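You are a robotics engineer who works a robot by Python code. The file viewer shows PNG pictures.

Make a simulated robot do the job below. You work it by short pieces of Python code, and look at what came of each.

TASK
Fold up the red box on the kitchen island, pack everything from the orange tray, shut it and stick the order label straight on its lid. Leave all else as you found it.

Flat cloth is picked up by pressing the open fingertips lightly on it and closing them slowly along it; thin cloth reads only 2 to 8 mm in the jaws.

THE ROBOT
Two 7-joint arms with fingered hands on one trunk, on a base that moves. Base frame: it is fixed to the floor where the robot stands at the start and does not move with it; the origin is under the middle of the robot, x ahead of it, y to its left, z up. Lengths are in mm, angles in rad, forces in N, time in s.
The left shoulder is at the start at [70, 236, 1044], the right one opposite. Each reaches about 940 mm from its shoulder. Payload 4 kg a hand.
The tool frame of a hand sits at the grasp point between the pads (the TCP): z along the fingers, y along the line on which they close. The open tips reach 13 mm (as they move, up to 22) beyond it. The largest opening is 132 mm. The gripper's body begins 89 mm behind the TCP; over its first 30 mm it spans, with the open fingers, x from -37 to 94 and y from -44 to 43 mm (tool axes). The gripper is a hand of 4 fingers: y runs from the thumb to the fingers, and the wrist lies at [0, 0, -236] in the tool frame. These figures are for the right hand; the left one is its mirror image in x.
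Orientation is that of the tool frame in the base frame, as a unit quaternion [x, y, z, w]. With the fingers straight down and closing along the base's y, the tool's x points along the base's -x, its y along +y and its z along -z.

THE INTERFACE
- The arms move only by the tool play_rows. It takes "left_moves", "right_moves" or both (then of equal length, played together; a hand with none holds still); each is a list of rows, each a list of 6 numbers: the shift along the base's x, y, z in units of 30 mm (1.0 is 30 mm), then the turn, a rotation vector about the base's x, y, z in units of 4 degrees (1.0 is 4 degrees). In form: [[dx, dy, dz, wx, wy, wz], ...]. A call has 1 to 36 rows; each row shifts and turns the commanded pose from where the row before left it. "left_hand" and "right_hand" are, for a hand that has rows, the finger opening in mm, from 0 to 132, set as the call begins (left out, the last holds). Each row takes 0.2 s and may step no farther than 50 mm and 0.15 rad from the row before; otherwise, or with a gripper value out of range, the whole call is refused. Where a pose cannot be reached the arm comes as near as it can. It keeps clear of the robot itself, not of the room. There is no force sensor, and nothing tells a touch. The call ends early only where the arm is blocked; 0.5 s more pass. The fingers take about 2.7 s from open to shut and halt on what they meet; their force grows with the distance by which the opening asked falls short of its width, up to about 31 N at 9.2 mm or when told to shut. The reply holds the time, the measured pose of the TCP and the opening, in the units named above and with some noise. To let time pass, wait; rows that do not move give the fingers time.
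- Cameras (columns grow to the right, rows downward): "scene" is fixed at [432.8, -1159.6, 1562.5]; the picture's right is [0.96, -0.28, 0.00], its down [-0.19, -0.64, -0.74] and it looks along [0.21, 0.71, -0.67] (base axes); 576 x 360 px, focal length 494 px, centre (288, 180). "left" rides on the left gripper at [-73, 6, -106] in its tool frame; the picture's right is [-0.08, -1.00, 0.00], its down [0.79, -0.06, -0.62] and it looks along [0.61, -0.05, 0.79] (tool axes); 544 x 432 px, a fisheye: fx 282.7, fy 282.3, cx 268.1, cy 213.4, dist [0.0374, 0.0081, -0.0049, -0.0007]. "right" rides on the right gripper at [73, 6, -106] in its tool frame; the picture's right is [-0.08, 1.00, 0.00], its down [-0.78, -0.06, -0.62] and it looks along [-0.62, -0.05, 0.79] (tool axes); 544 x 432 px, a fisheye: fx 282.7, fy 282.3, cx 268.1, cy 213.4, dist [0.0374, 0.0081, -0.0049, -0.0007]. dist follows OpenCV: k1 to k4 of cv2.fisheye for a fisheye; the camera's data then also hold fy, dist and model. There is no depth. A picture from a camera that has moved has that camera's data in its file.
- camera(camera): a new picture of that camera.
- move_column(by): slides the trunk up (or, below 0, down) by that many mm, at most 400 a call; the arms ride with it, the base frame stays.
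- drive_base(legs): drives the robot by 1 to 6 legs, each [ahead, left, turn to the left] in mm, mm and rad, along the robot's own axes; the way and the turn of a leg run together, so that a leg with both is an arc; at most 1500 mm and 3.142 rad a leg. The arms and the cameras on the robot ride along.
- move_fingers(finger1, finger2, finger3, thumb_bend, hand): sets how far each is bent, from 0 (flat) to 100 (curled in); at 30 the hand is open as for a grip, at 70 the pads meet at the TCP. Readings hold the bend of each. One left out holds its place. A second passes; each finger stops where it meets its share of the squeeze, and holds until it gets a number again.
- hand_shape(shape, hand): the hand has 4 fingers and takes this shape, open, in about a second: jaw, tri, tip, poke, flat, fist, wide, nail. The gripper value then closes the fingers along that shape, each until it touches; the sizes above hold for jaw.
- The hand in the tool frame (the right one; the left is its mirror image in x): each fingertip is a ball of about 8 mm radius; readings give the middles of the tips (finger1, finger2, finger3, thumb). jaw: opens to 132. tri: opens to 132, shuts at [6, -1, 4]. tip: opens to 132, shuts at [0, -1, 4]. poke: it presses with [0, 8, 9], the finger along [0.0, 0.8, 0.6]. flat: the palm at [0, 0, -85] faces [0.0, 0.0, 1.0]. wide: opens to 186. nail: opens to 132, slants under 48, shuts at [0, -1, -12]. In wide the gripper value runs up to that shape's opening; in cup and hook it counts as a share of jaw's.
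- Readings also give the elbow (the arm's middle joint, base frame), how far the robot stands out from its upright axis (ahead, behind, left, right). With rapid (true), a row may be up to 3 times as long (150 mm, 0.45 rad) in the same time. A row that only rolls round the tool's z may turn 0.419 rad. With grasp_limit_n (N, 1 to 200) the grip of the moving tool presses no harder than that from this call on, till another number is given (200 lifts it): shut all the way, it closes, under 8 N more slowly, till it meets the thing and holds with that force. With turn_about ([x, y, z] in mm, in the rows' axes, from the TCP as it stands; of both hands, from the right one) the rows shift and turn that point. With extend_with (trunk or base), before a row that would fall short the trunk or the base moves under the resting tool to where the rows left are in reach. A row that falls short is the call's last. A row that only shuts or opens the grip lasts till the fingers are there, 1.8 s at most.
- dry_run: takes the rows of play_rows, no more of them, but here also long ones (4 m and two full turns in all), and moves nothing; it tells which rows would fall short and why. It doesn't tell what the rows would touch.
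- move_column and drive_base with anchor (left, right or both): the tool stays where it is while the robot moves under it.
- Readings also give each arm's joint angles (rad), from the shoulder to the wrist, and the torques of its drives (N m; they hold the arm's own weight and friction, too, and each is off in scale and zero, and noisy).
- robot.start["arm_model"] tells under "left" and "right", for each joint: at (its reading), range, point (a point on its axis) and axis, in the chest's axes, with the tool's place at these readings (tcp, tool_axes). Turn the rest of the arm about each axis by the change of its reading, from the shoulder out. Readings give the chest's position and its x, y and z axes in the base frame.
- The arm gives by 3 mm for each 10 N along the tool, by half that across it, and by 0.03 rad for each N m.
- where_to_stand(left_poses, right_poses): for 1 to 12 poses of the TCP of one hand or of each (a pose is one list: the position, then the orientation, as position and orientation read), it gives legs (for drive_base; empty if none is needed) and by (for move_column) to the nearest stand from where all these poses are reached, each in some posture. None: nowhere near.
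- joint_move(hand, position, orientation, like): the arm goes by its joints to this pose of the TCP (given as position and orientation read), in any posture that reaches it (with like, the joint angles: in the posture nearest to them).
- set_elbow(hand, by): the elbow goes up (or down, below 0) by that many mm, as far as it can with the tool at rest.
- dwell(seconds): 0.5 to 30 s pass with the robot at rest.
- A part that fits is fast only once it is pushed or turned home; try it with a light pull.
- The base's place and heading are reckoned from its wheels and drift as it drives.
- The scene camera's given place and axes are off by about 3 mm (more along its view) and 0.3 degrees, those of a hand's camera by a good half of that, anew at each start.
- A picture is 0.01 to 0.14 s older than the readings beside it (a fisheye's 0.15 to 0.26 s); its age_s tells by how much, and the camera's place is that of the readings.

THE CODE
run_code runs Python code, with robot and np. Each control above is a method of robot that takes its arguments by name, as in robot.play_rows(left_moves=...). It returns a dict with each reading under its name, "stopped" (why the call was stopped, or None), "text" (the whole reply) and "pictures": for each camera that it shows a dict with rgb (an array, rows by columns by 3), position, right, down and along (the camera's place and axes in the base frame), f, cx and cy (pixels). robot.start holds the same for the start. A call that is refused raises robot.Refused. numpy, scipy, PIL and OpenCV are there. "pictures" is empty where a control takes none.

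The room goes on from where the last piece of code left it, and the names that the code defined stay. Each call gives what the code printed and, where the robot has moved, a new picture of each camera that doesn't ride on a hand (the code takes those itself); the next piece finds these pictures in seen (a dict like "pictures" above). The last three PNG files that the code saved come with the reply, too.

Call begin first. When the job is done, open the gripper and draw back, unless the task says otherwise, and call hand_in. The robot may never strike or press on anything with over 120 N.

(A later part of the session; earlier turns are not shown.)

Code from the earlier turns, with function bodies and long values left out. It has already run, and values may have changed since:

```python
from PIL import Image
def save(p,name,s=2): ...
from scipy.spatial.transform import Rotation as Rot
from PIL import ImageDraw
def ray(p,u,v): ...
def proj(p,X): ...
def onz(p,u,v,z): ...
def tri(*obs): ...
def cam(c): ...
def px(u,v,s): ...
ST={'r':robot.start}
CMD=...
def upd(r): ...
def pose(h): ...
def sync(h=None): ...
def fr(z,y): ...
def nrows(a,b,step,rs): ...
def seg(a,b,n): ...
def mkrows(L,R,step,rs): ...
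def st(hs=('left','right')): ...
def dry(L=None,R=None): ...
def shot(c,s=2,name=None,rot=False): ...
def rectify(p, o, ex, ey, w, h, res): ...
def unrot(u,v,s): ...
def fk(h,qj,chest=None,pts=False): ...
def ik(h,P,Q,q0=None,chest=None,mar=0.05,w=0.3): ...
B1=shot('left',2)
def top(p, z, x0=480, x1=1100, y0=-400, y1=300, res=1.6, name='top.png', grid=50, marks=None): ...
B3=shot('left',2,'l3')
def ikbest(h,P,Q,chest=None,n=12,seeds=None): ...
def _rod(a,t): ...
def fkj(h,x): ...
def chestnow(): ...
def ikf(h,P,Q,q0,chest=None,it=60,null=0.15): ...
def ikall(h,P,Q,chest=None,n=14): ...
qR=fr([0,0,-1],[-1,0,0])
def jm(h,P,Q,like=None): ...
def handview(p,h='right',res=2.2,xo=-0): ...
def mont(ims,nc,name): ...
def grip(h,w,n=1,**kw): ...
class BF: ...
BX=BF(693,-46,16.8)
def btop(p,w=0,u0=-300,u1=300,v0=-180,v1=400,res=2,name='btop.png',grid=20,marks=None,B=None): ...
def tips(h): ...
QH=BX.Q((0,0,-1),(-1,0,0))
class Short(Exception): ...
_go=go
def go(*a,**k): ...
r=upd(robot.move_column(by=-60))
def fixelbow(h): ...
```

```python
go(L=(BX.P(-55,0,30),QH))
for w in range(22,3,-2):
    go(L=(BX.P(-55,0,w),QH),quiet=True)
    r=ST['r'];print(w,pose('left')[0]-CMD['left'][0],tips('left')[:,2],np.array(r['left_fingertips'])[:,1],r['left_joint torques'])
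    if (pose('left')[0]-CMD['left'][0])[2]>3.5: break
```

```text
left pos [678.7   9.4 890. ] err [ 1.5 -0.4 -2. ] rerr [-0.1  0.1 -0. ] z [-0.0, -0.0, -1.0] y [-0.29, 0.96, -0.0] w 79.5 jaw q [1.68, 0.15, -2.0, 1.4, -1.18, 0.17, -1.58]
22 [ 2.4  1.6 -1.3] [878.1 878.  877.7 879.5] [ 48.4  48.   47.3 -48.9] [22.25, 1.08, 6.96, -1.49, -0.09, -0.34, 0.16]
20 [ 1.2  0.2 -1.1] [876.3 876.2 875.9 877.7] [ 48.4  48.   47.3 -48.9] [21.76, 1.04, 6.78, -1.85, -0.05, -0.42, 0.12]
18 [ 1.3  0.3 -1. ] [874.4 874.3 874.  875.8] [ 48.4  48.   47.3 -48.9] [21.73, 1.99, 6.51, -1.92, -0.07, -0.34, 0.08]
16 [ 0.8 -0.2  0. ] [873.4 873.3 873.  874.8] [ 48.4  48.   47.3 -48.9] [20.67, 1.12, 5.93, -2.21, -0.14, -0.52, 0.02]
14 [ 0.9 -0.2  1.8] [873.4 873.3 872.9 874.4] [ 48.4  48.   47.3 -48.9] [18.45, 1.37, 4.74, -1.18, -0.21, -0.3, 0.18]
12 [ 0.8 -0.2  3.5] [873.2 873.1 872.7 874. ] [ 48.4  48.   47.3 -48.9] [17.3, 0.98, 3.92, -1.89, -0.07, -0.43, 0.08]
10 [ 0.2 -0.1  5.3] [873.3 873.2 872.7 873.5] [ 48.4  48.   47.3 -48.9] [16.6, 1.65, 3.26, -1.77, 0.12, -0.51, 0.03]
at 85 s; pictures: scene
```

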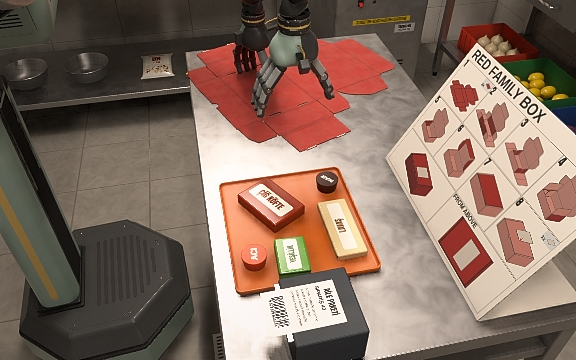

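```python
go(L=(BX.P(-55,0,13),QH),quiet=True)
go(R=([600,-380,1060],None),quiet=True)
BX.set(612,-35,-4.5)
QH=BX.Q((0,0,-1),(-1,0,0))
go(L=(BX.P(-55,0,13),QH),step=8,rs=0.03)
go(L=(BX.P(-55,0,60),QH))
go(L=(BX.P(0,40,250),BX.Q((0,0.6,-1),(-1,0,0))),lh=132)
B4=cam('left');_=btop(B4,res=2,name='b1.png',v0=-200)
```

```text
left pos [618.6  20.2 876.2] err [2.3 0.4 1.2] rerr [ 0.2 -0.4 -0.1] z [0.01, 0.0, -1.0] y [0.08, 1.0, 0.0] w 81.2 jaw q [1.7, 0.22, -2.04, 1.67, -1.12, 0.07, -1.78]
left pos [617.3  19.7 921.3] err [ 1.  -0.1 -0.7] rerr [-0.2 -0.2 -0.1] z [0.0, -0.0, -1.0] y [0.08, 1.0, -0.0] w 80.4 jaw q [1.77, 0.25, -1.99, 1.73, -1.18, 0.13, -1.76]
left pos [ 653.2  -37.9 1111.7] err [ 1.3  0.2 -0.3] rerr [ 0.1 -0.1 -0.1] z [0.51, -0.04, -0.86] y [0.08, 1.0, 0.0] w 131.7 jaw q [2.17, 0.17, -1.86, 1.98, -1.26, -0.07, -1.41]
at 93 s; pictures: scene, b1.png
```

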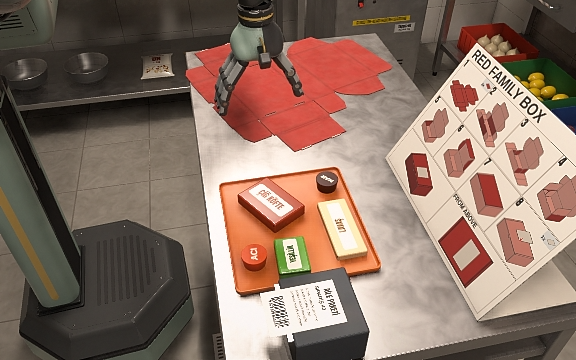

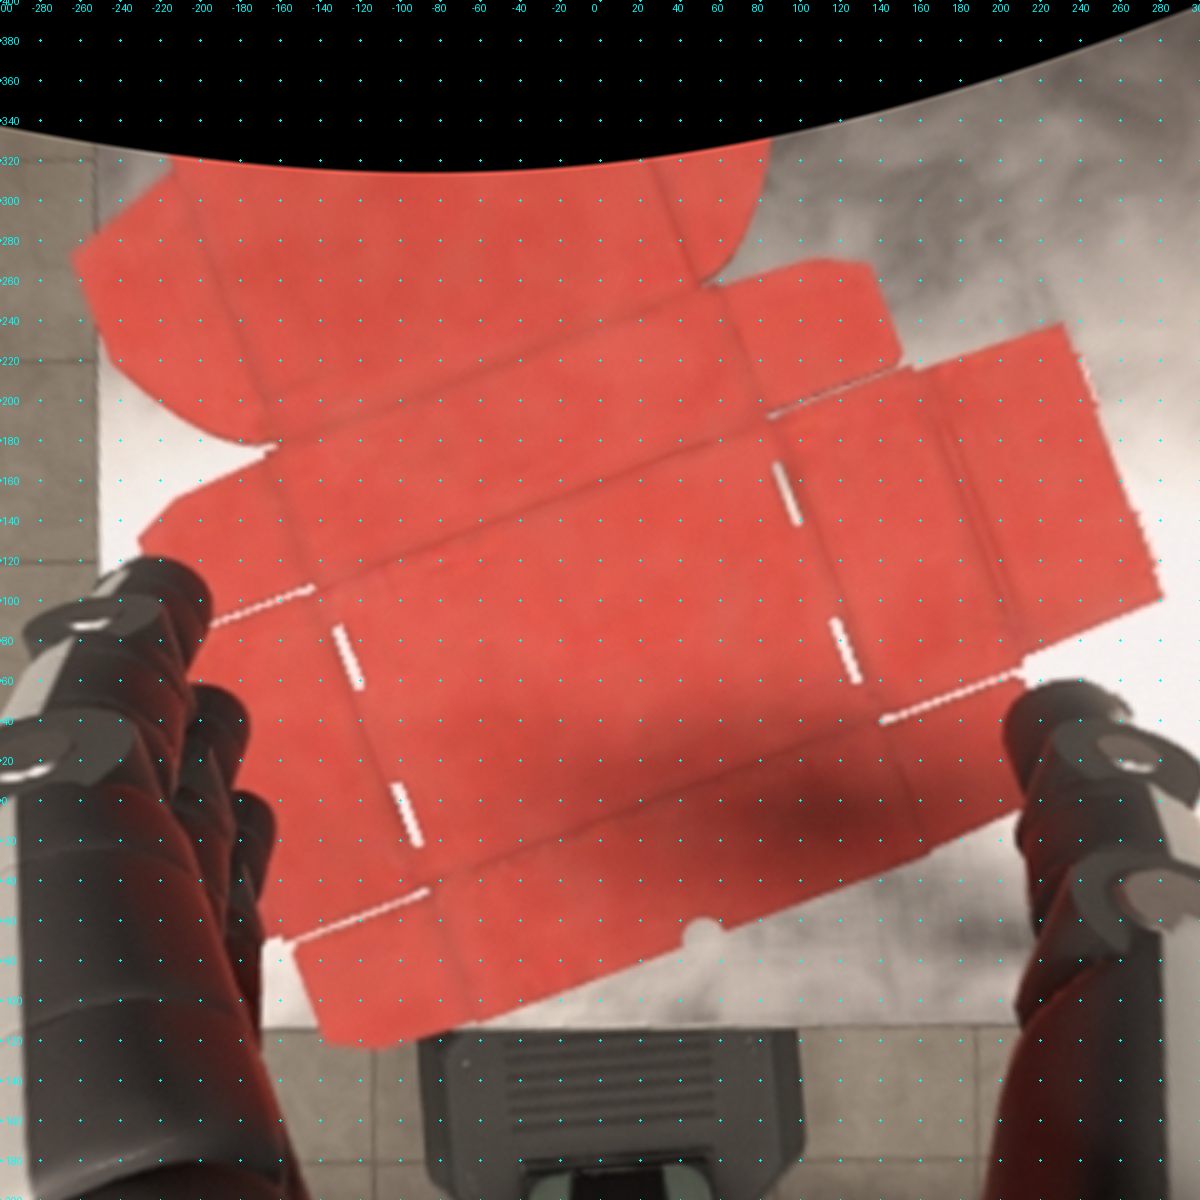

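```python
def Hm(axis,pt,deg):
    Rm=Rot.from_rotvec(np.array(axis,float)*np.radians(deg)).as_matrix();T=np.eye(4);T[:3,:3]=Rm;T[:3,3]=np.array(pt)-Rm@np.array(pt,float);return T
ANG={k:0. for k in ['F','B','lid','tuck','FL','FR','BL','BR','L','R','L2','R2','L3','R3','lidL','lidR']}
def model(A=None):
    a=dict(ANG);a.update(A or {});out={}
    def add(n,T,pts): out[n]=(T@np.array([[x,y,0,1] for x,y in pts],float).T).T[:,:3]
    I=np.eye(4)
    add('base',I,[(-124.5,-79),(124.5,-79),(124.5,79),(-124.5,79)])
    TF=Hm((-1,0,0),(0,-79,0),a['F']);TB=Hm((1,0,0),(0,79,0),a['B'])
    add('F',TF,[(-121.5,-79),(121.5,-79),(121.5,-152),(-121.5,-152)])
    add('B',TB,[(-121.5,79),(121.5,79),(121.5,152),(-121.5,152)])
    TL=TB@Hm((1,0,0),(0,152,0),a['lid']);add('lid',TL,[(-112,152),(112,152),(112,307),(-112,307)])
    add('tuck',TL@Hm((1,0,0),(0,307,0),a['tuck']),[(-108,307),(108,307),(108,358),(102,370),(88,376),(-88,376),(-102,370),(-108,358)])
    for s,n in((-1,'L'),(1,'R')):
        ax=(0,-s,0)
        for k,(v0,v1) in enumerate(((26,59),(-59,-26))): add('slot%s%d'%(n,k),I,[(s*115,v0),(s*120,v0),(s*120,v1),(s*115,v1)])
        for g,T,m in((-1,TF,'F'),(1,TB,'B')):
            add(m+n,T@Hm(ax,(s*121.5,0,0),a[m+n]),[(s*121.5,g*83),(s*196,g*83),(s*196,g*135),(s*172,g*147),(s*121.5,g*150)])
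        T1=Hm(ax,(s*124.5,0,0),a[n]);add(n,T1,[(s*124.5,-80),(s*198,-80),(s*198,80),(s*124.5,80)])
        T2=T1@Hm(ax,(s*198,0,0),a[n+'2']);T3=T2@Hm(ax,(s*205.5,0,0),a[n+'3'])
        add(n+'3',T3,[(s*205.5,-76),(s*276,-73),(s*276,73),(s*205.5,76)])
        add('lid'+n,TL@Hm(ax,(s*112,0,0),a['lid'+n]),[(s*112,156),(s*128,160),(s*150,178),(s*168,203),(s*177,222),(s*177,279),(s*112,301)])
    return out
def over(p,A=None,s=2,name='ov.png',B=None,rot=False,crop=None,only=None,gamma=1.0):
    B=B or BX
    rgb=p['rgb'] if gamma==1 else (255*(p['rgb']/255.)**gamma).astype(np.uint8)
    im=Image.fromarray(rgb);im=im.resize((im.width*s,im.height*s),Image.LANCZOS);d=ImageDraw.Draw(im)
    if only!=[]:
      for n,pl in model(A).items():
        if only and n not in only: continue
        pl=np.r_[pl,pl[:1]];pts=np.concatenate([np.linspace(pl[i],pl[i+1],8) for i in range(len(pl)-1)])
        uv=(proj(p,B.o+pts@B.M.T)+0.5)*s-0.5; d.line([tuple(x) for x in uv],fill=(255,255,0))
    if crop: im=im.crop([c*s for c in crop])
    if rot: im=im.rotate(180)
    if name: im.save(name)
    return im
def fit2(pairs,B=None):
    # pairs: (model u,v),(seen u,v in the present frame) -> new frame
    B=B or BX
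    m=np.array([a for a,b in pairs],float);s=np.array([b for a,b in pairs],float)
    mc=m.mean(0);sc=s.mean(0);Hh=(m-mc).T@(s-sc);th=np.arctan2(Hh[0,1]-Hh[1,0],Hh[0,0]+Hh[1,1])
    R2=np.array([[np.cos(th),-np.sin(th)],[np.sin(th),np.cos(th)]]);t=sc-R2@mc
    print('res',np.round(s-(m@R2.T+t),1).tolist())
    o=B.P(*t);B.set(o[0],o[1],B.deg+np.degrees(th));print('box',B.o,round(B.deg,2))
TB_=BF(612,-35,-4.5,862)
f=lambda X,Y:(X/2-300,400-Y/2)
fit2([((-117.5,42.5),f(349,657)),((-117.5,-42.5),f(408,815)),((117.5,42.5),f(787,493)),((117.5,-42.5),f(846,650))])
over(B4)
QH=BX.Q((0,0,-1),(-1,0,0))
upd(robot.hand_shape(shape='wide',hand='left'))
go(L=(BX.P(0,30,40),QH),lh=150)
print(ST['r']['left_fingertips'])
for w in range(20,-5,-2):
    go(L=(BX.P(0,30,w),QH),quiet=True)
    r=ST['r'];print(w,pose('left')[0]-CMD['left'][0],tips('left')[:,2],np.array(r['left_fingertips'])[:,1],r['left_joint torques'])
    if (pose('left')[0]-CMD['left'][0])[2]>2.5 or tips('left')[:,2].min()<865: break
```

```text
res [[0.7, -0.1], [0.3, 0.5], [-0.3, -0.7], [-0.7, 0.4]]
box [685.  -39.5 862. ] 16.08
left pos [713.6 -31.6 902.1] err [-0.2 -0.4  0.1] rerr [-0.   0.2 -0.2] z [-0.0, -0.0, -1.0] y [-0.27, 0.96, 0.0] w 151.0 wide q [1.71, -0.03, -2.08, 1.15, -1.15, 0.33, -1.65]
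[[-23.2, 82.6, 0.2], [-0.5, 82.8, 0.1], [23.4, 81.7, 0.3], [-0.2, -83.8, -2.1]]
20 [-0.3  0.2 -0.2] [881.7 881.9 881.8 884.1] [ 82.6  82.8  81.7 -84.7] [22.58, 1.98, 5.06, -3.54, -0.06, -0.34, 0.1]
18 [ 1.4  0.4 -0.5] [879.3 879.4 879.3 882. ] [ 82.6  82.8  81.7 -84.7] [22.59, 1.44, 5.52, -3.31, -0.14, -0.31, 0.09]
16 [ 0.5 -0.7 -0.6] [877.2 877.3 877.2 879.9] [ 82.6  82.8  81.7 -84.7] [22.58, 1.06, 5.35, -3.24, -0.08, -0.42, 0.14]
14 [ 0.8 -0.  -0.8] [875.  875.1 875.  877.7] [ 82.6  82.8  81.7 -84.7] [22.74, 1.4, 5.01, -2.94, -0.09, -0.43, 0.12]
12 [ 0.4 -0.  -0.6] [873.2 873.3 873.2 875.9] [ 82.6  82.8  81.7 -84.7] [22.75, 1.47, 5.28, -3.58, -0.17, -0.25, 0.08]
10 [ 0.1  0.4 -0.9] [870.9 871.  870.9 873.6] [ 82.6  82.8  81.7 -84.7] [22.64, 1.23, 5.28, -3.33, -0.09, -0.4, 0.14]
8 [ 1.2 -0.5 -0.1] [869.8 870.  870.5 872.2] [ 82.6  82.8  82.5 -84.7] [21.0, 0.78, 4.84, -3.35, -0.08, -0.21, 0.05]
6 [0.6 1.2 1. ] [868.9 869.1 869.6 871.3] [ 82.6  82.8  82.5 -84.7] [19.49, 1.21, 4.05, -2.45, -0.06, -0.23, 0.06]
4 [0.9 1.1 3.5] [870.2 869.9 868.7 871.7] [ 82.7  84.8  84.4 -84.7] [18.16, 1.35, 3.22, -2.29, -0.05, -0.19, 0.08]
at 101 s; pictures: scene, ov.png
```

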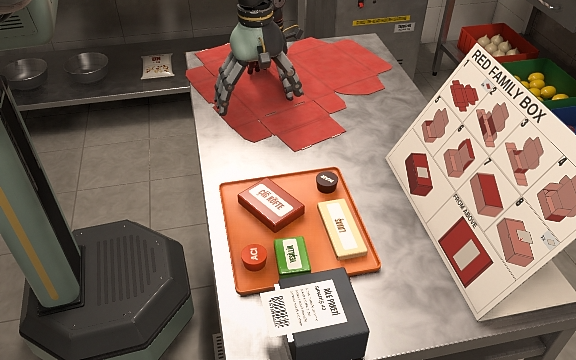

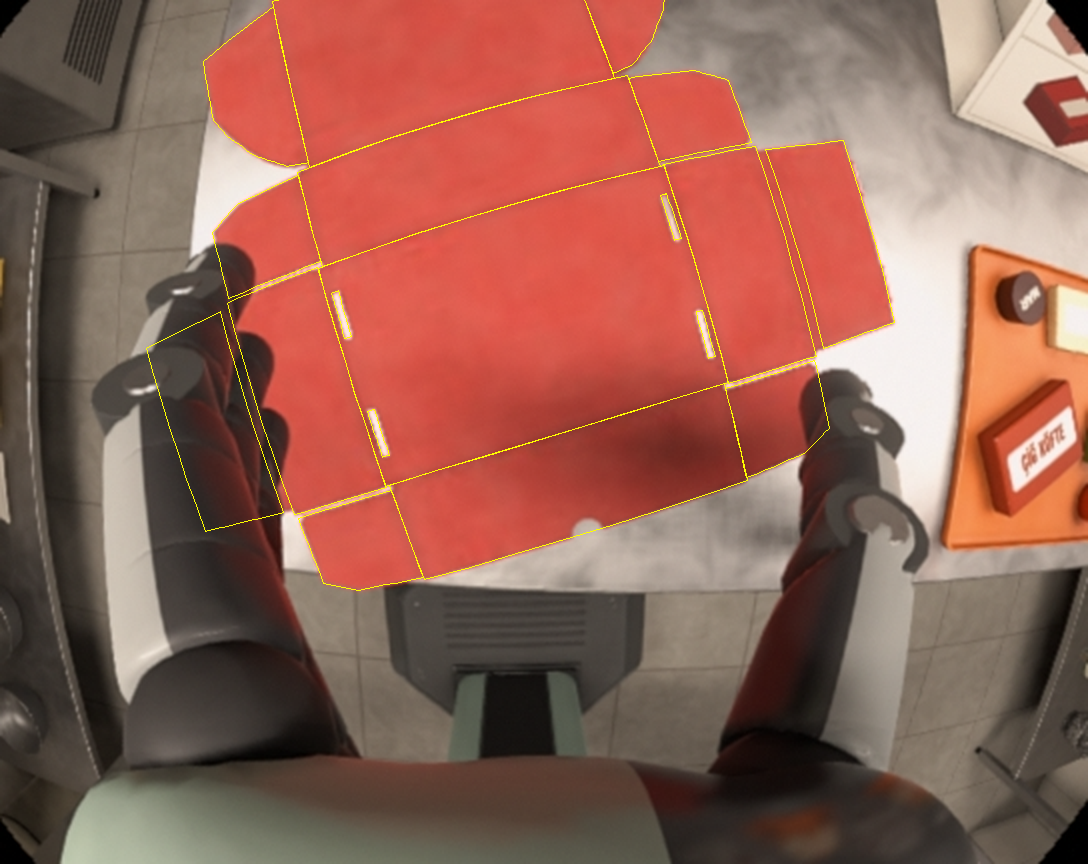

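```python
BX.set(612,-35,-4.5)
QH=BX.Q((0,0,-1),(-1,0,0))
go(L=(BX.P(0,30,4),QH),step=8,rs=0.03)
print(ST['r']['left_joint torques'])
go(L=(BX.P(0,30,60),QH))
go(L=(BX.P(0,40,250),BX.Q((0,0.6,-1),(-1,0,0))),lh=186)
B4=cam('left');_=btop(B4,res=2,name='b1.png',v0=-200)
```

```text
left pos [645.  -36.6 869.5] err [3.1 0.8 3.5] rerr [ 0.2 -0.5  0. ] z [0.01, 0.0, -1.0] y [0.08, 1.0, 0.0] w 151.4 wide q [1.71, 0.03, -2.1, 1.46, -1.06, 0.18, -1.78]
[16.5, 0.93, 4.57, -0.72, -0.34, 0.44, 0.02]
left pos [641.1 -37.9 921.1] err [-0.8 -0.5 -0.9] rerr [ 0.1 -0.1 -0.1] z [0.0, 0.0, -1.0] y [0.08, 1.0, 0.0] w 147.7 wide q [1.8, 0.06, -2.04, 1.52, -1.12, 0.24, -1.75]
left pos [ 654.6  -37.3 1112.2] err [2.7 0.8 0.2] rerr [-0.1  0.3 -0.3] z [0.51, -0.04, -0.86] y [0.08, 1.0, -0.0] w 186.2 wide q [2.17, 0.18, -1.86, 1.98, -1.25, -0.06, -1.42]
at 106 s; pictures: scene, b1.png
```

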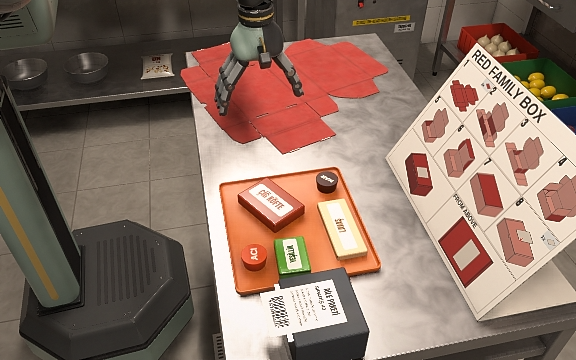

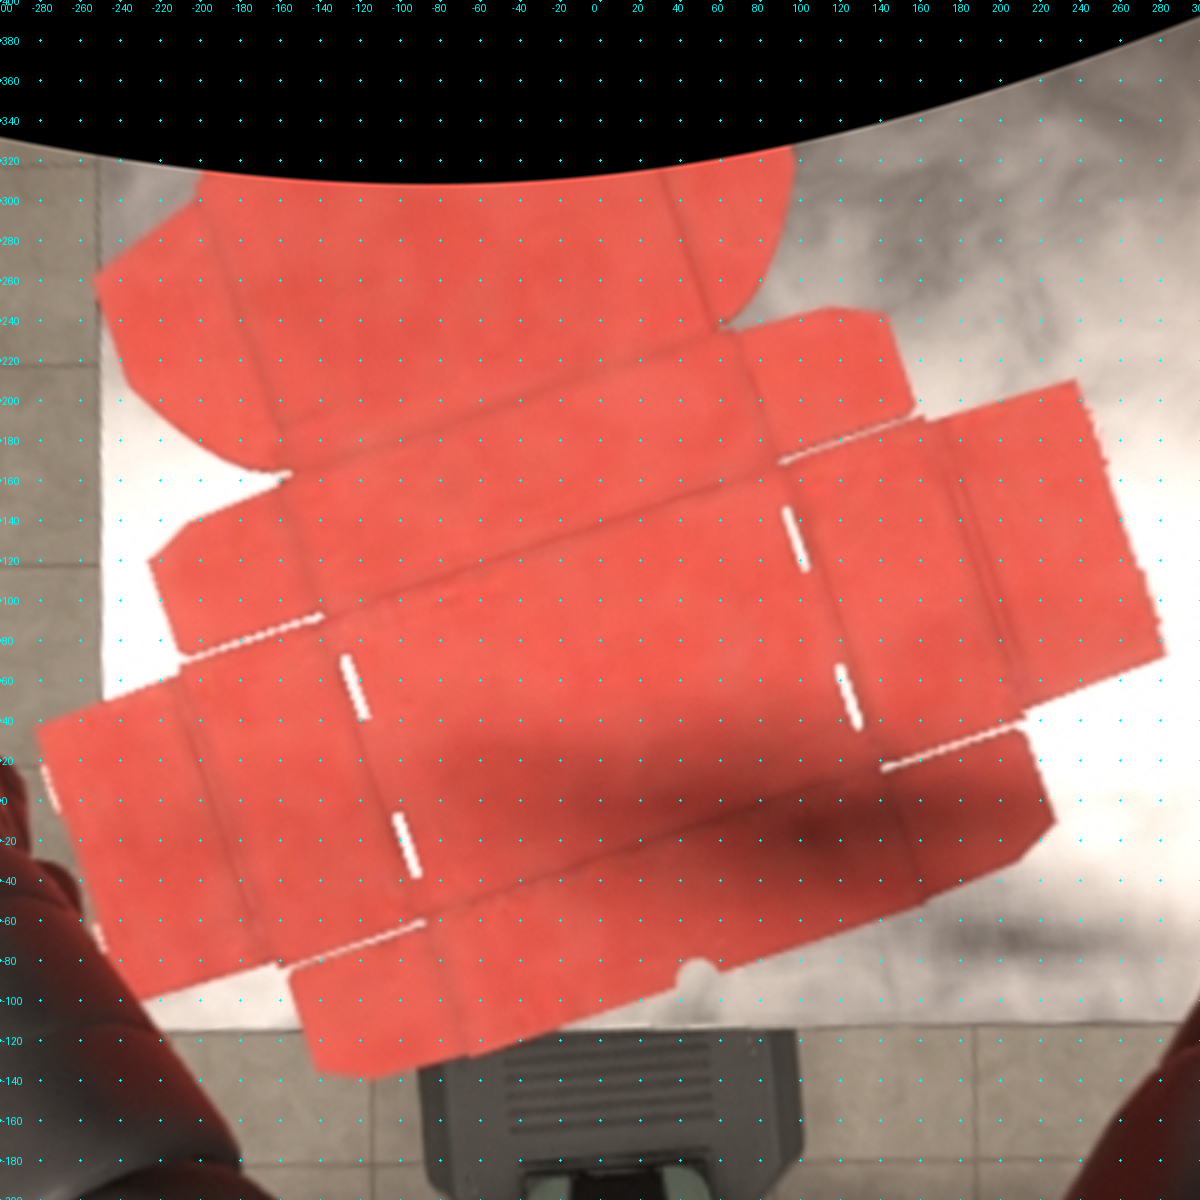

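```python
fit2([((-117.5,42.5),f(355,687)),((-117.5,-42.5),f(407,845)),((117.5,42.5),f(796,538)),((117.5,-42.5),f(849,696))])
upd(robot.hand_shape(shape='jaw',hand='left'))
QH=BX.Q((0,0,-1),(-1,0,0))
go(L=(BX.P(-70,25,60),QH),lh=60)
go(L=(BX.P(-70,25,14),QH),step=15)
upd(robot.hand_shape(shape='nail',hand='right'))
t=np.radians(4)
QN=BX.Q((0,np.sin(t),-np.cos(t)),(0,1,0))
def at(h,tip,X,Q):
    # TCP position that puts a fingertip's middle at X
    return np.array(X)-Q.apply(np.array(ST['r'][h+'_fingertips'][tip]) if np.isscalar(tip) else np.array(tip,float))
go(R=(BX.P(85,-140,100),QN),rh=45)
grip('right',45,6)
print(ST['r']['right_fingertips'])
TH=np.array(ST['r']['right_fingertips'][3])
go(R=(at('right',TH,BX.P(85,-172,22),QN),QN))
print(BX.inv(tips('right')))
_=shot('right',2)
```

```text
res [[1.5, -0.5], [0.4, 1.0], [-0.7, -1.0], [-1.3, 0.5]]
box [666.  -40.1 862. ] 14.12
left pos [675.4  36.7 920.3] err [ 2.2  2.8 -1.7] rerr [ 0.1  0.1 -0.1] z [-0.0, 0.0, -1.0] y [-0.24, 0.97, 0.0] w 62.4 jaw q [1.79, 0.21, -2.05, 1.52, -1.14, 0.23, -1.6]
left pos [674.5  34.1 877.1] err [1.3 0.2 1.1] rerr [ 0.3  0.  -0.1] z [-0.0, 0.01, -1.0] y [-0.24, 0.97, 0.01] w 60.9 jaw q [1.71, 0.19, -2.09, 1.46, -1.1, 0.18, -1.61]
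right pos [ 550.8 -157.8  962.8] err [-0.2 -1.1  0.8] rerr [-0.1 -0.2  0.1] z [0.07, 0.02, -1.0] y [0.97, 0.25, 0.07] w 43.2 nail q [1.88, 0.61, -1.95, 2.2, -1.24, 0.02, 2.89]
[[23.4, 98.2, -8.4], [0.0, 31.3, -11.1], [-23.4, 103.3, -13.0], [-0.6, -32.3, -12.0]]
right pos [ 551.2 -157.   873.5] err [-0.7 -1.1 -0.8] rerr [-0.2  0.1  0. ] z [0.07, 0.01, -1.0] y [0.97, 0.24, 0.07] w 43.2 nail q [1.69, 0.55, -2.06, 2.08, -1.12, -0.18, 2.8]
[[  61.9  -42.5   26.5]
 [  85.3 -109.4   24.7]
 [ 108.6  -37.7   31.6]
 [  85.9 -172.9   21.3]]
at 120 s; pictures: scene, right.png
```

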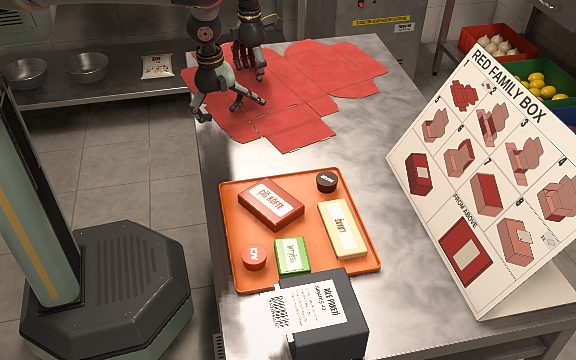

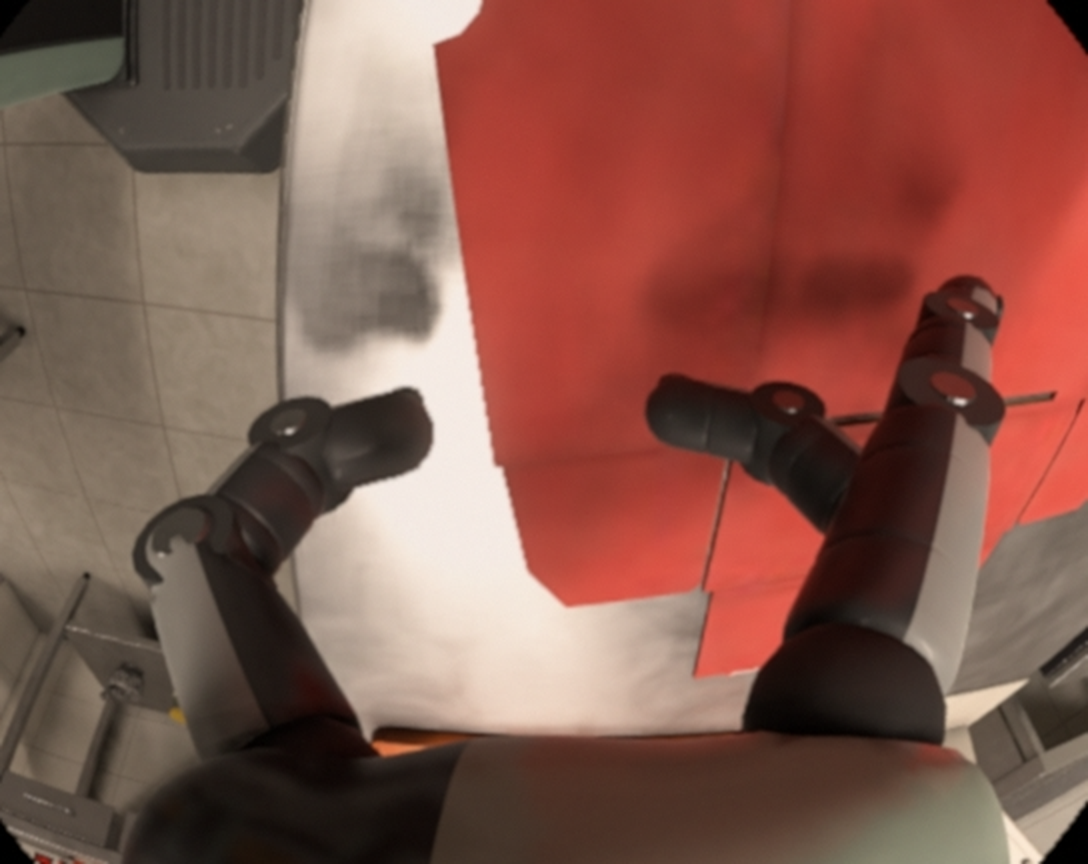

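```python
def probe(h,P0,Q,d,n,stepmm=1.5,lim=1.6,tip=3,verbose=True):
    d=np.array(d,float);d/=np.linalg.norm(d)
    go(**{h[0].upper():(P0,Q)},quiet=True); e0=(pose(h)[0]-CMD[h][0])@d; t0=np.array(ST['r'][h+'_fingertips'])
    for i in range(1,n+1):
        go(**{h[0].upper():(P0+d*stepmm*i,Q)},quiet=True)
        e=e0-(pose(h)[0]-CMD[h][0])@d
        if verbose: print(i,round(e,1),BX.inv(tips(h))[tip],np.array(ST['r'][h+'_fingertips'])[tip],np.round(ST['r'][h+'_joint torques'][:4],1))
        if e>lim: return True
    return False
probe('right',at('right',TH,BX.P(85,-172,14),QN),QN,(0,0,-1),8,lim=1.4)
```

```text
1 0.5 [  85.5 -172.    13.9] [ -0.6 -32.3 -12. ] [18.  -1.6  9.   0.3]
2 -0.4 [  86.8 -172.    11.5] [ -0.6 -32.3 -12. ] [17.4 -1.5  9.   0.7]
3 -0.3 [  87.2 -172.1   10.1] [ -0.6 -32.3 -12. ] [18.1 -1.3  9.3  0.4]
4 0.3 [  86.1 -172.4    9.3] [ -0.6 -32.3 -12. ] [17.5 -1.1  9.   0.6]
5 0.1 [  85.4 -171.6    7.6] [ -0.6 -32.3 -12. ] [18.2 -1.4  8.9  0.2]
6 0.3 [  84.7 -170.9    6.9] [  0.7 -31.5 -12.6] [16.7 -1.2  8.3 -0. ]
7 1.5 [  84.6 -170.8    6.6] [  0.7 -31.5 -12.6] [16.2 -1.6  7.9 -0.1]
at 125 s; pictures: scene
```

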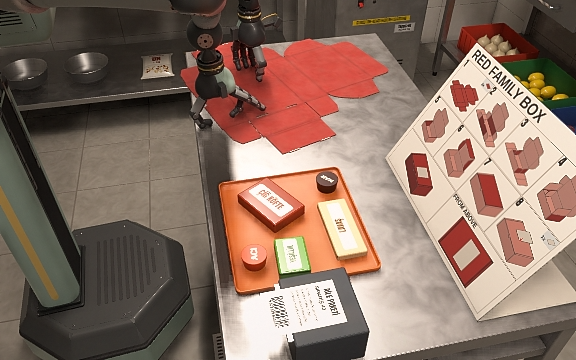

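```python
def crop(p,box,s=3,gamma=1.0):
    rgb=p['rgb'] if gamma==1 else (255*(p['rgb']/255.)**gamma).astype(np.uint8)
    im=Image.fromarray(rgb).crop(box);return im.resize((im.width*s,im.height*s),Image.LANCZOS)
ims=[]
for v,w in [(-162,4),(-158,4),(-154,4),(-153,10),(-151,20)]:
    go(R=(at('right',TH,BX.P(85,v,w),QN),QN),step=3,quiet=True)
    print(v,w,BX.inv(tips('right'))[3],ST['r']['right_fingertips'][3],np.round(ST['r']['right_joint torques'][:4],1))
    ims.append(crop(cam('right'),(130,100,330,300),2,0.7))
mont(ims,3,'m.png')
```

```text
-162 4 [  85.6 -162.7    7.6] [0.6, -32.0, -12.4] [16.9 -1.8  8.2 -1.2]
-158 4 [  84.1 -159.9    6.9] [0.6, -32.0, -12.4] [16.7 -2.   8.3 -1. ]
-154 4 [  86.2 -156.8    7.7] [0.6, -32.9, -11.8] [17.7 -2.2  9.1 -1.8]
-153 10 [  86.7 -152.9    9.5] [-0.1, -32.1, -10.2] [19.2 -1.3 10.  -0.4]
-151 20 [  85.1 -151.    19.6] [0.0, -31.8, -11.5] [19.1 -0.4  9.2  0.2]
at 130 s; pictures: scene, m.png
```

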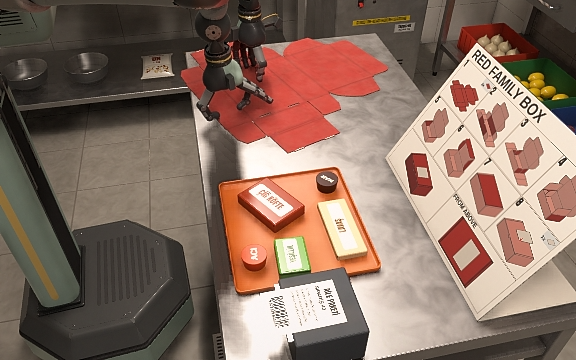

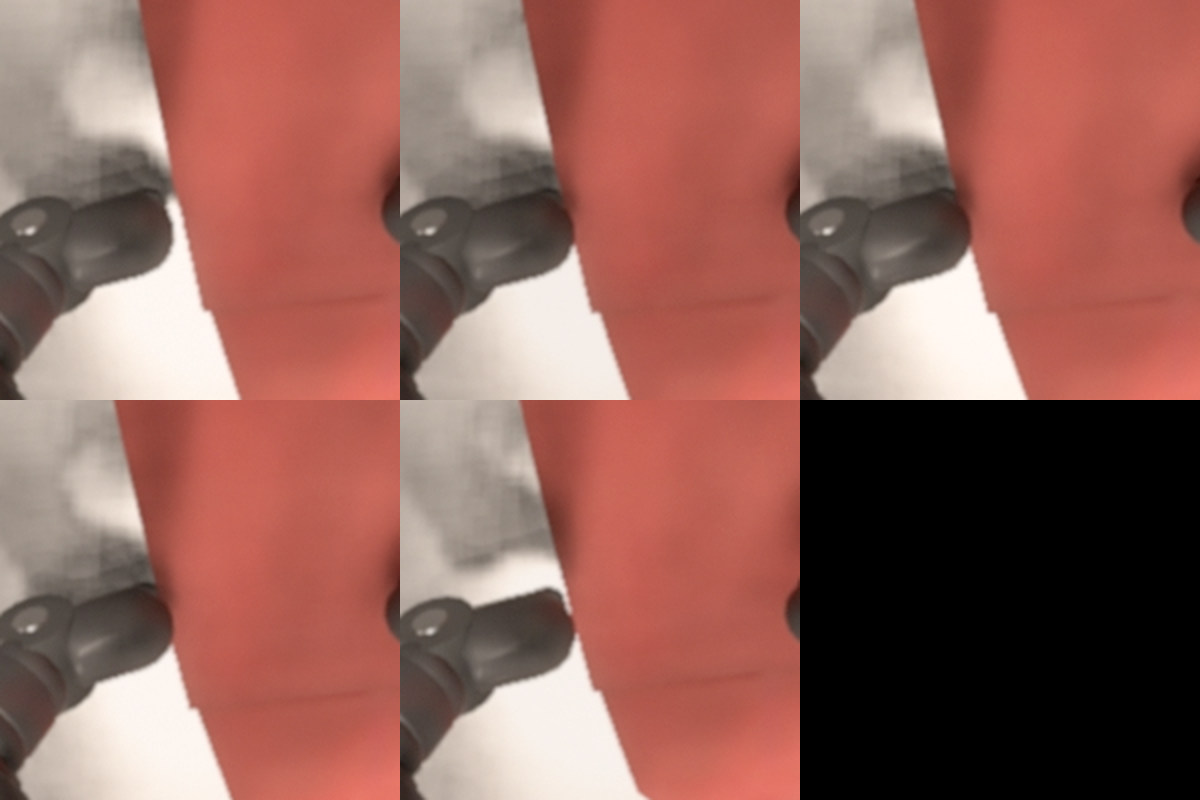

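```python
go(R=(at('right',TH,BX.P(85,-175,60),QN),QN),quiet=True)
go(L=(BX.P(-40,40,120),QH),lh=132,quiet=True)
B5=cam('left');B6=cam('right')
mont([over(B5,name=None),over(B6,name=None)],2,'m.png')
def redmask(p):
    a=p['rgb'].astype(float);return ((a[...,0]-(a[...,1]+a[...,2])/2)/(a[...,0]+20))
_=btop(B5,res=3,name='b1.png',v0=-200,v1=120,u0=-220,u1=220)
```

```text
at 133 s; pictures: scene, b1.png
```

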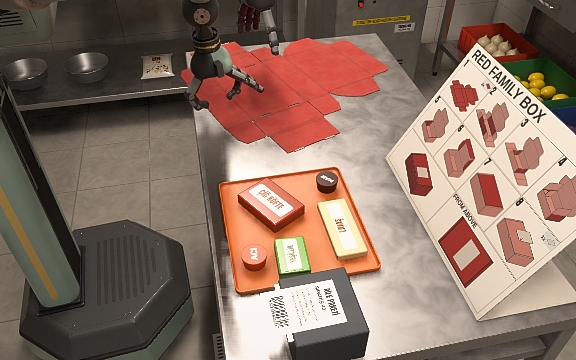

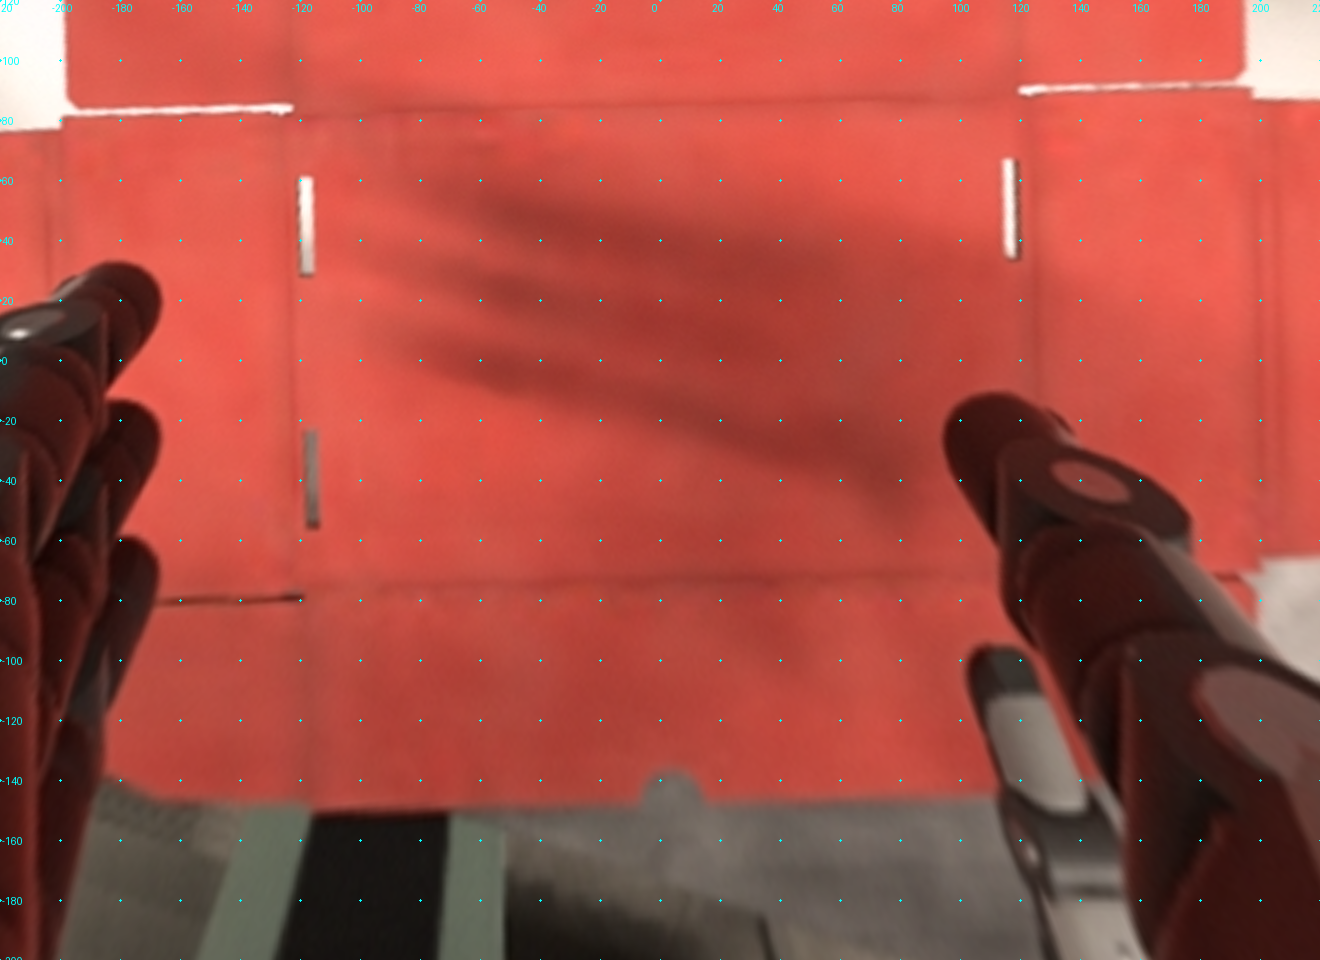

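```python
f=lambda X,Y:(X/3-220,120-Y/3)
fit2([((-117.5,42.5),f(306,226)),((-117.5,-42.5),f(312,479)),((117.5,42.5),f(1012,209)),((0,-152),f(673,803))])
QH=BX.Q((0,0,-1),(-1,0,0)); QN=BX.Q((0,np.sin(t),-np.cos(t)),(0,1,0))
upd(robot.hand_shape(shape='wide',hand='left'))
go(L=(BX.P(0,35,40),QH),lh=145,quiet=True)
go(L=(BX.P(0,35,3),QH),step=12)
print(ST['r']['left_joint torques'])
go(R=[(at('right',TH,BX.P(50,-168,25),QN),QN),(at('right',TH,BX.P(50,-168,4),QN),QN)],step=15)
ims=[]
for v,w in [(-160,4),(-156,4),(-153,4),(-152,8),(-151,14),(-149,22)]:
    go(R=(at('right',TH,BX.P(50,v,w),QN),QN),step=3,quiet=True)
    print(v,w,BX.inv(tips('right'))[3],ST['r']['right_fingertips'][3],np.round(ST['r']['right_joint torques'][:4],1))
    ims.append(crop(cam('right'),(130,100,330,300),2,0.7))
mont(ims,3,'m.png')
_=shot('left')
```

```text
res [[-0.2, -0.1], [-0.2, 0.5], [0.2, 0.2], [0.2, -0.7]]
box [671.  -39.6 862. ] 15.42
left pos [706.7 -30.8 870.3] err [ 2.  -0.5  5.3] rerr [ 0.1 -0.5 -0.1] z [0.01, 0.0, -1.0] y [-0.26, 0.96, -0.0] w 142.9 wide q [1.64, -0.04, -2.1, 1.14, -1.11, 0.27, -1.65]
[16.23, 1.31, 2.87, -1.65, 0.11, -0.29, 0.06]
right pos [ 553.9 -124.3  860.4] err [-0.1 -1.2  4.1] rerr [ 0.   0.2 -0.4] z [0.06, 0.02, -1.0] y [0.96, 0.26, 0.07] w 44.5 nail q [1.62, 0.45, -2.05, 1.99, -1.11, -0.21, 2.8]
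-160 4 [  50.1 -161.8    7.1] [0.2, -33.0, -12.0] [17.4 -1.3  7.9 -0.7]
-156 4 [  49.9 -159.3    6.4] [0.2, -33.0, -12.0] [17.7 -0.6  8.2 -2.2]
-153 4 [  50.2 -158.2    6.7] [-0.6, -33.4, -11.6] [18.7 -1.2  9.2 -2.9]
-152 8 [  50.2 -158.4    7.8] [0.0, -35.0, -12.2] [20.9 -0.5 10.9 -2.1]
-151 14 [  51.2 -154.3   13.3] [-0.4, -31.8, -12.3] [22.1 -0.9 12.2 -1.9]
-149 22 [  51.3 -143.9   23.9] [0.3, -27.6, -13.6] [19.4 -1.8  9.6  0.4]
at 144 s; pictures: scene, m.png, left.png
```

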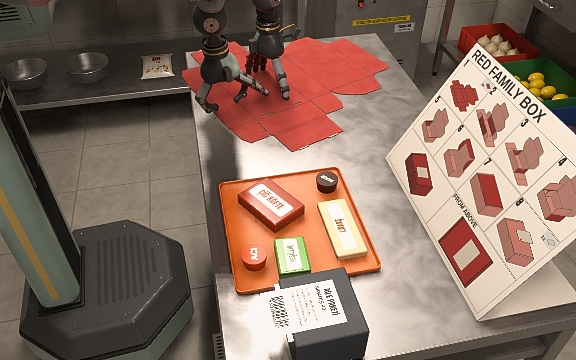

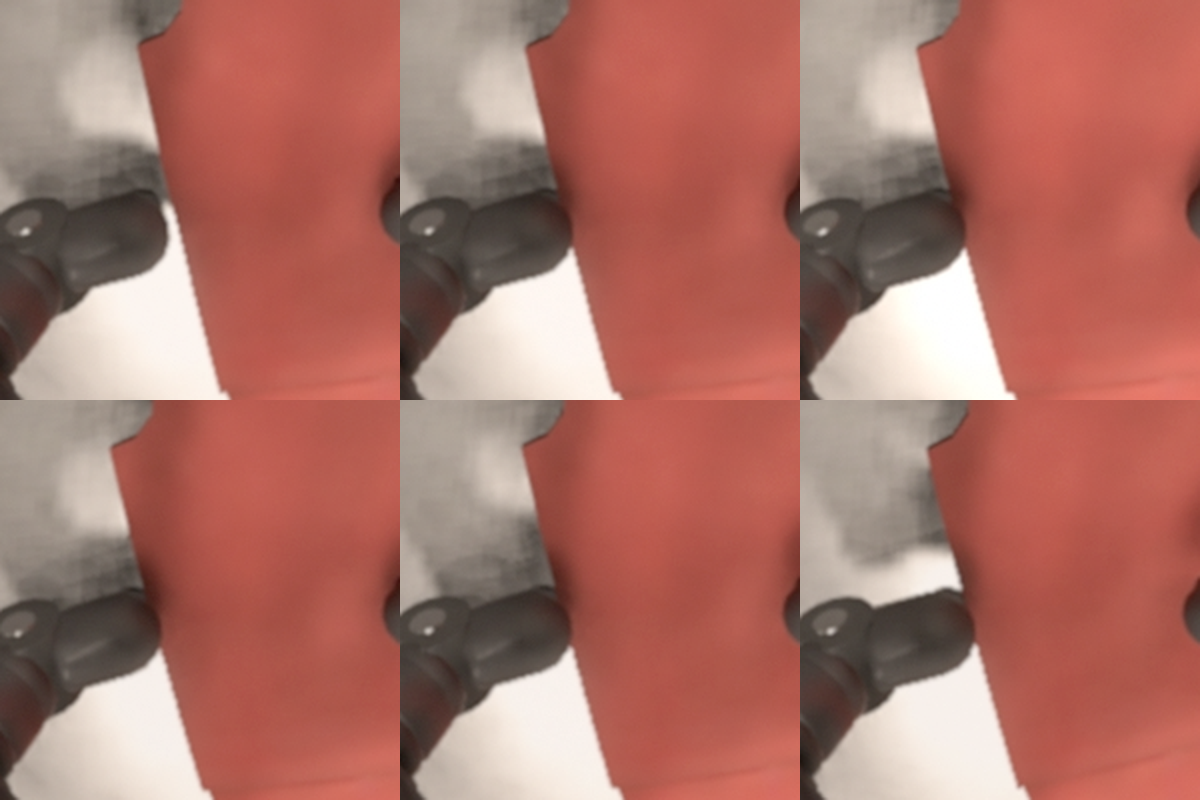

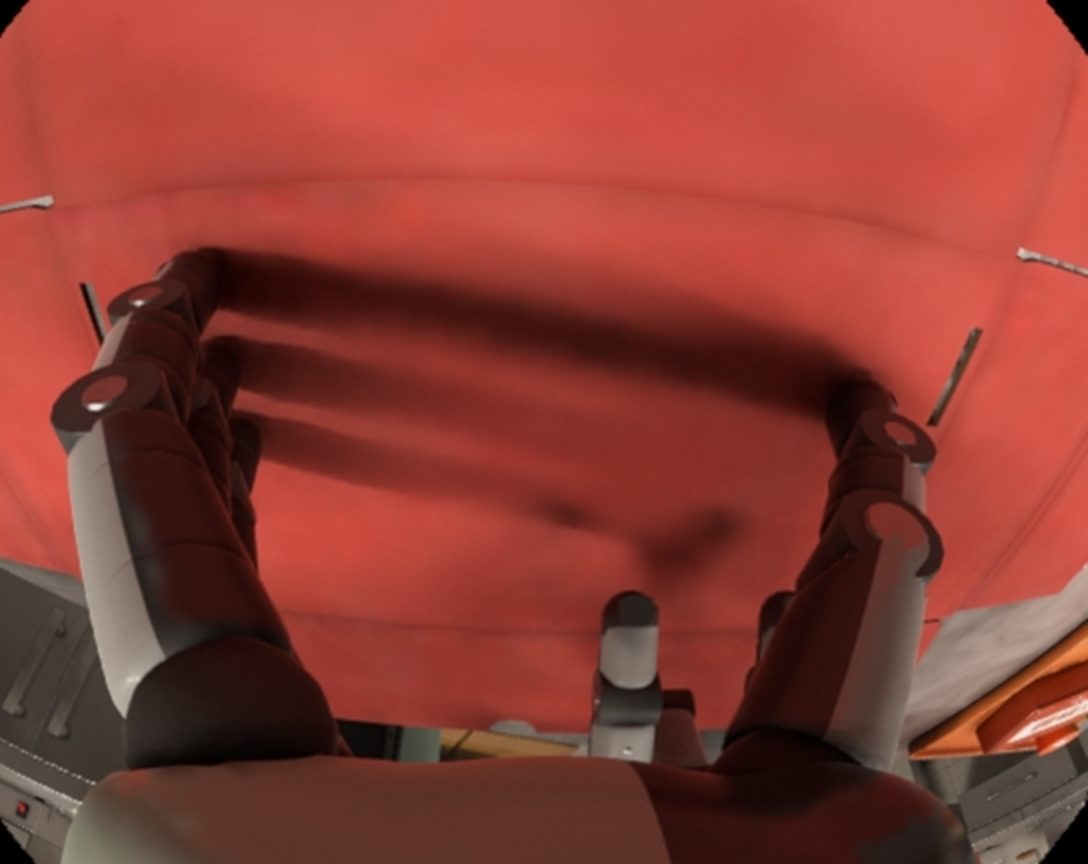

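```python
def views(A=None,cs=('left','right'),name='m.png',gamma=0.8,s=2,only=None):
    global PIC
    PIC={c:cam(c) for c in cs}
    for c in cs: over(PIC[c],A,name='ov_'+c+'.png',gamma=gamma if c!='scene' else 1,s=s if c!='scene' else 5,only=only,crop=(150,0,420,200) if c=='scene' else None)
views({'F':15},cs=('left','right','scene'))
```

```text
at 144 s; pictures: ov_left.png, ov_right.png, ov_scene.png
```

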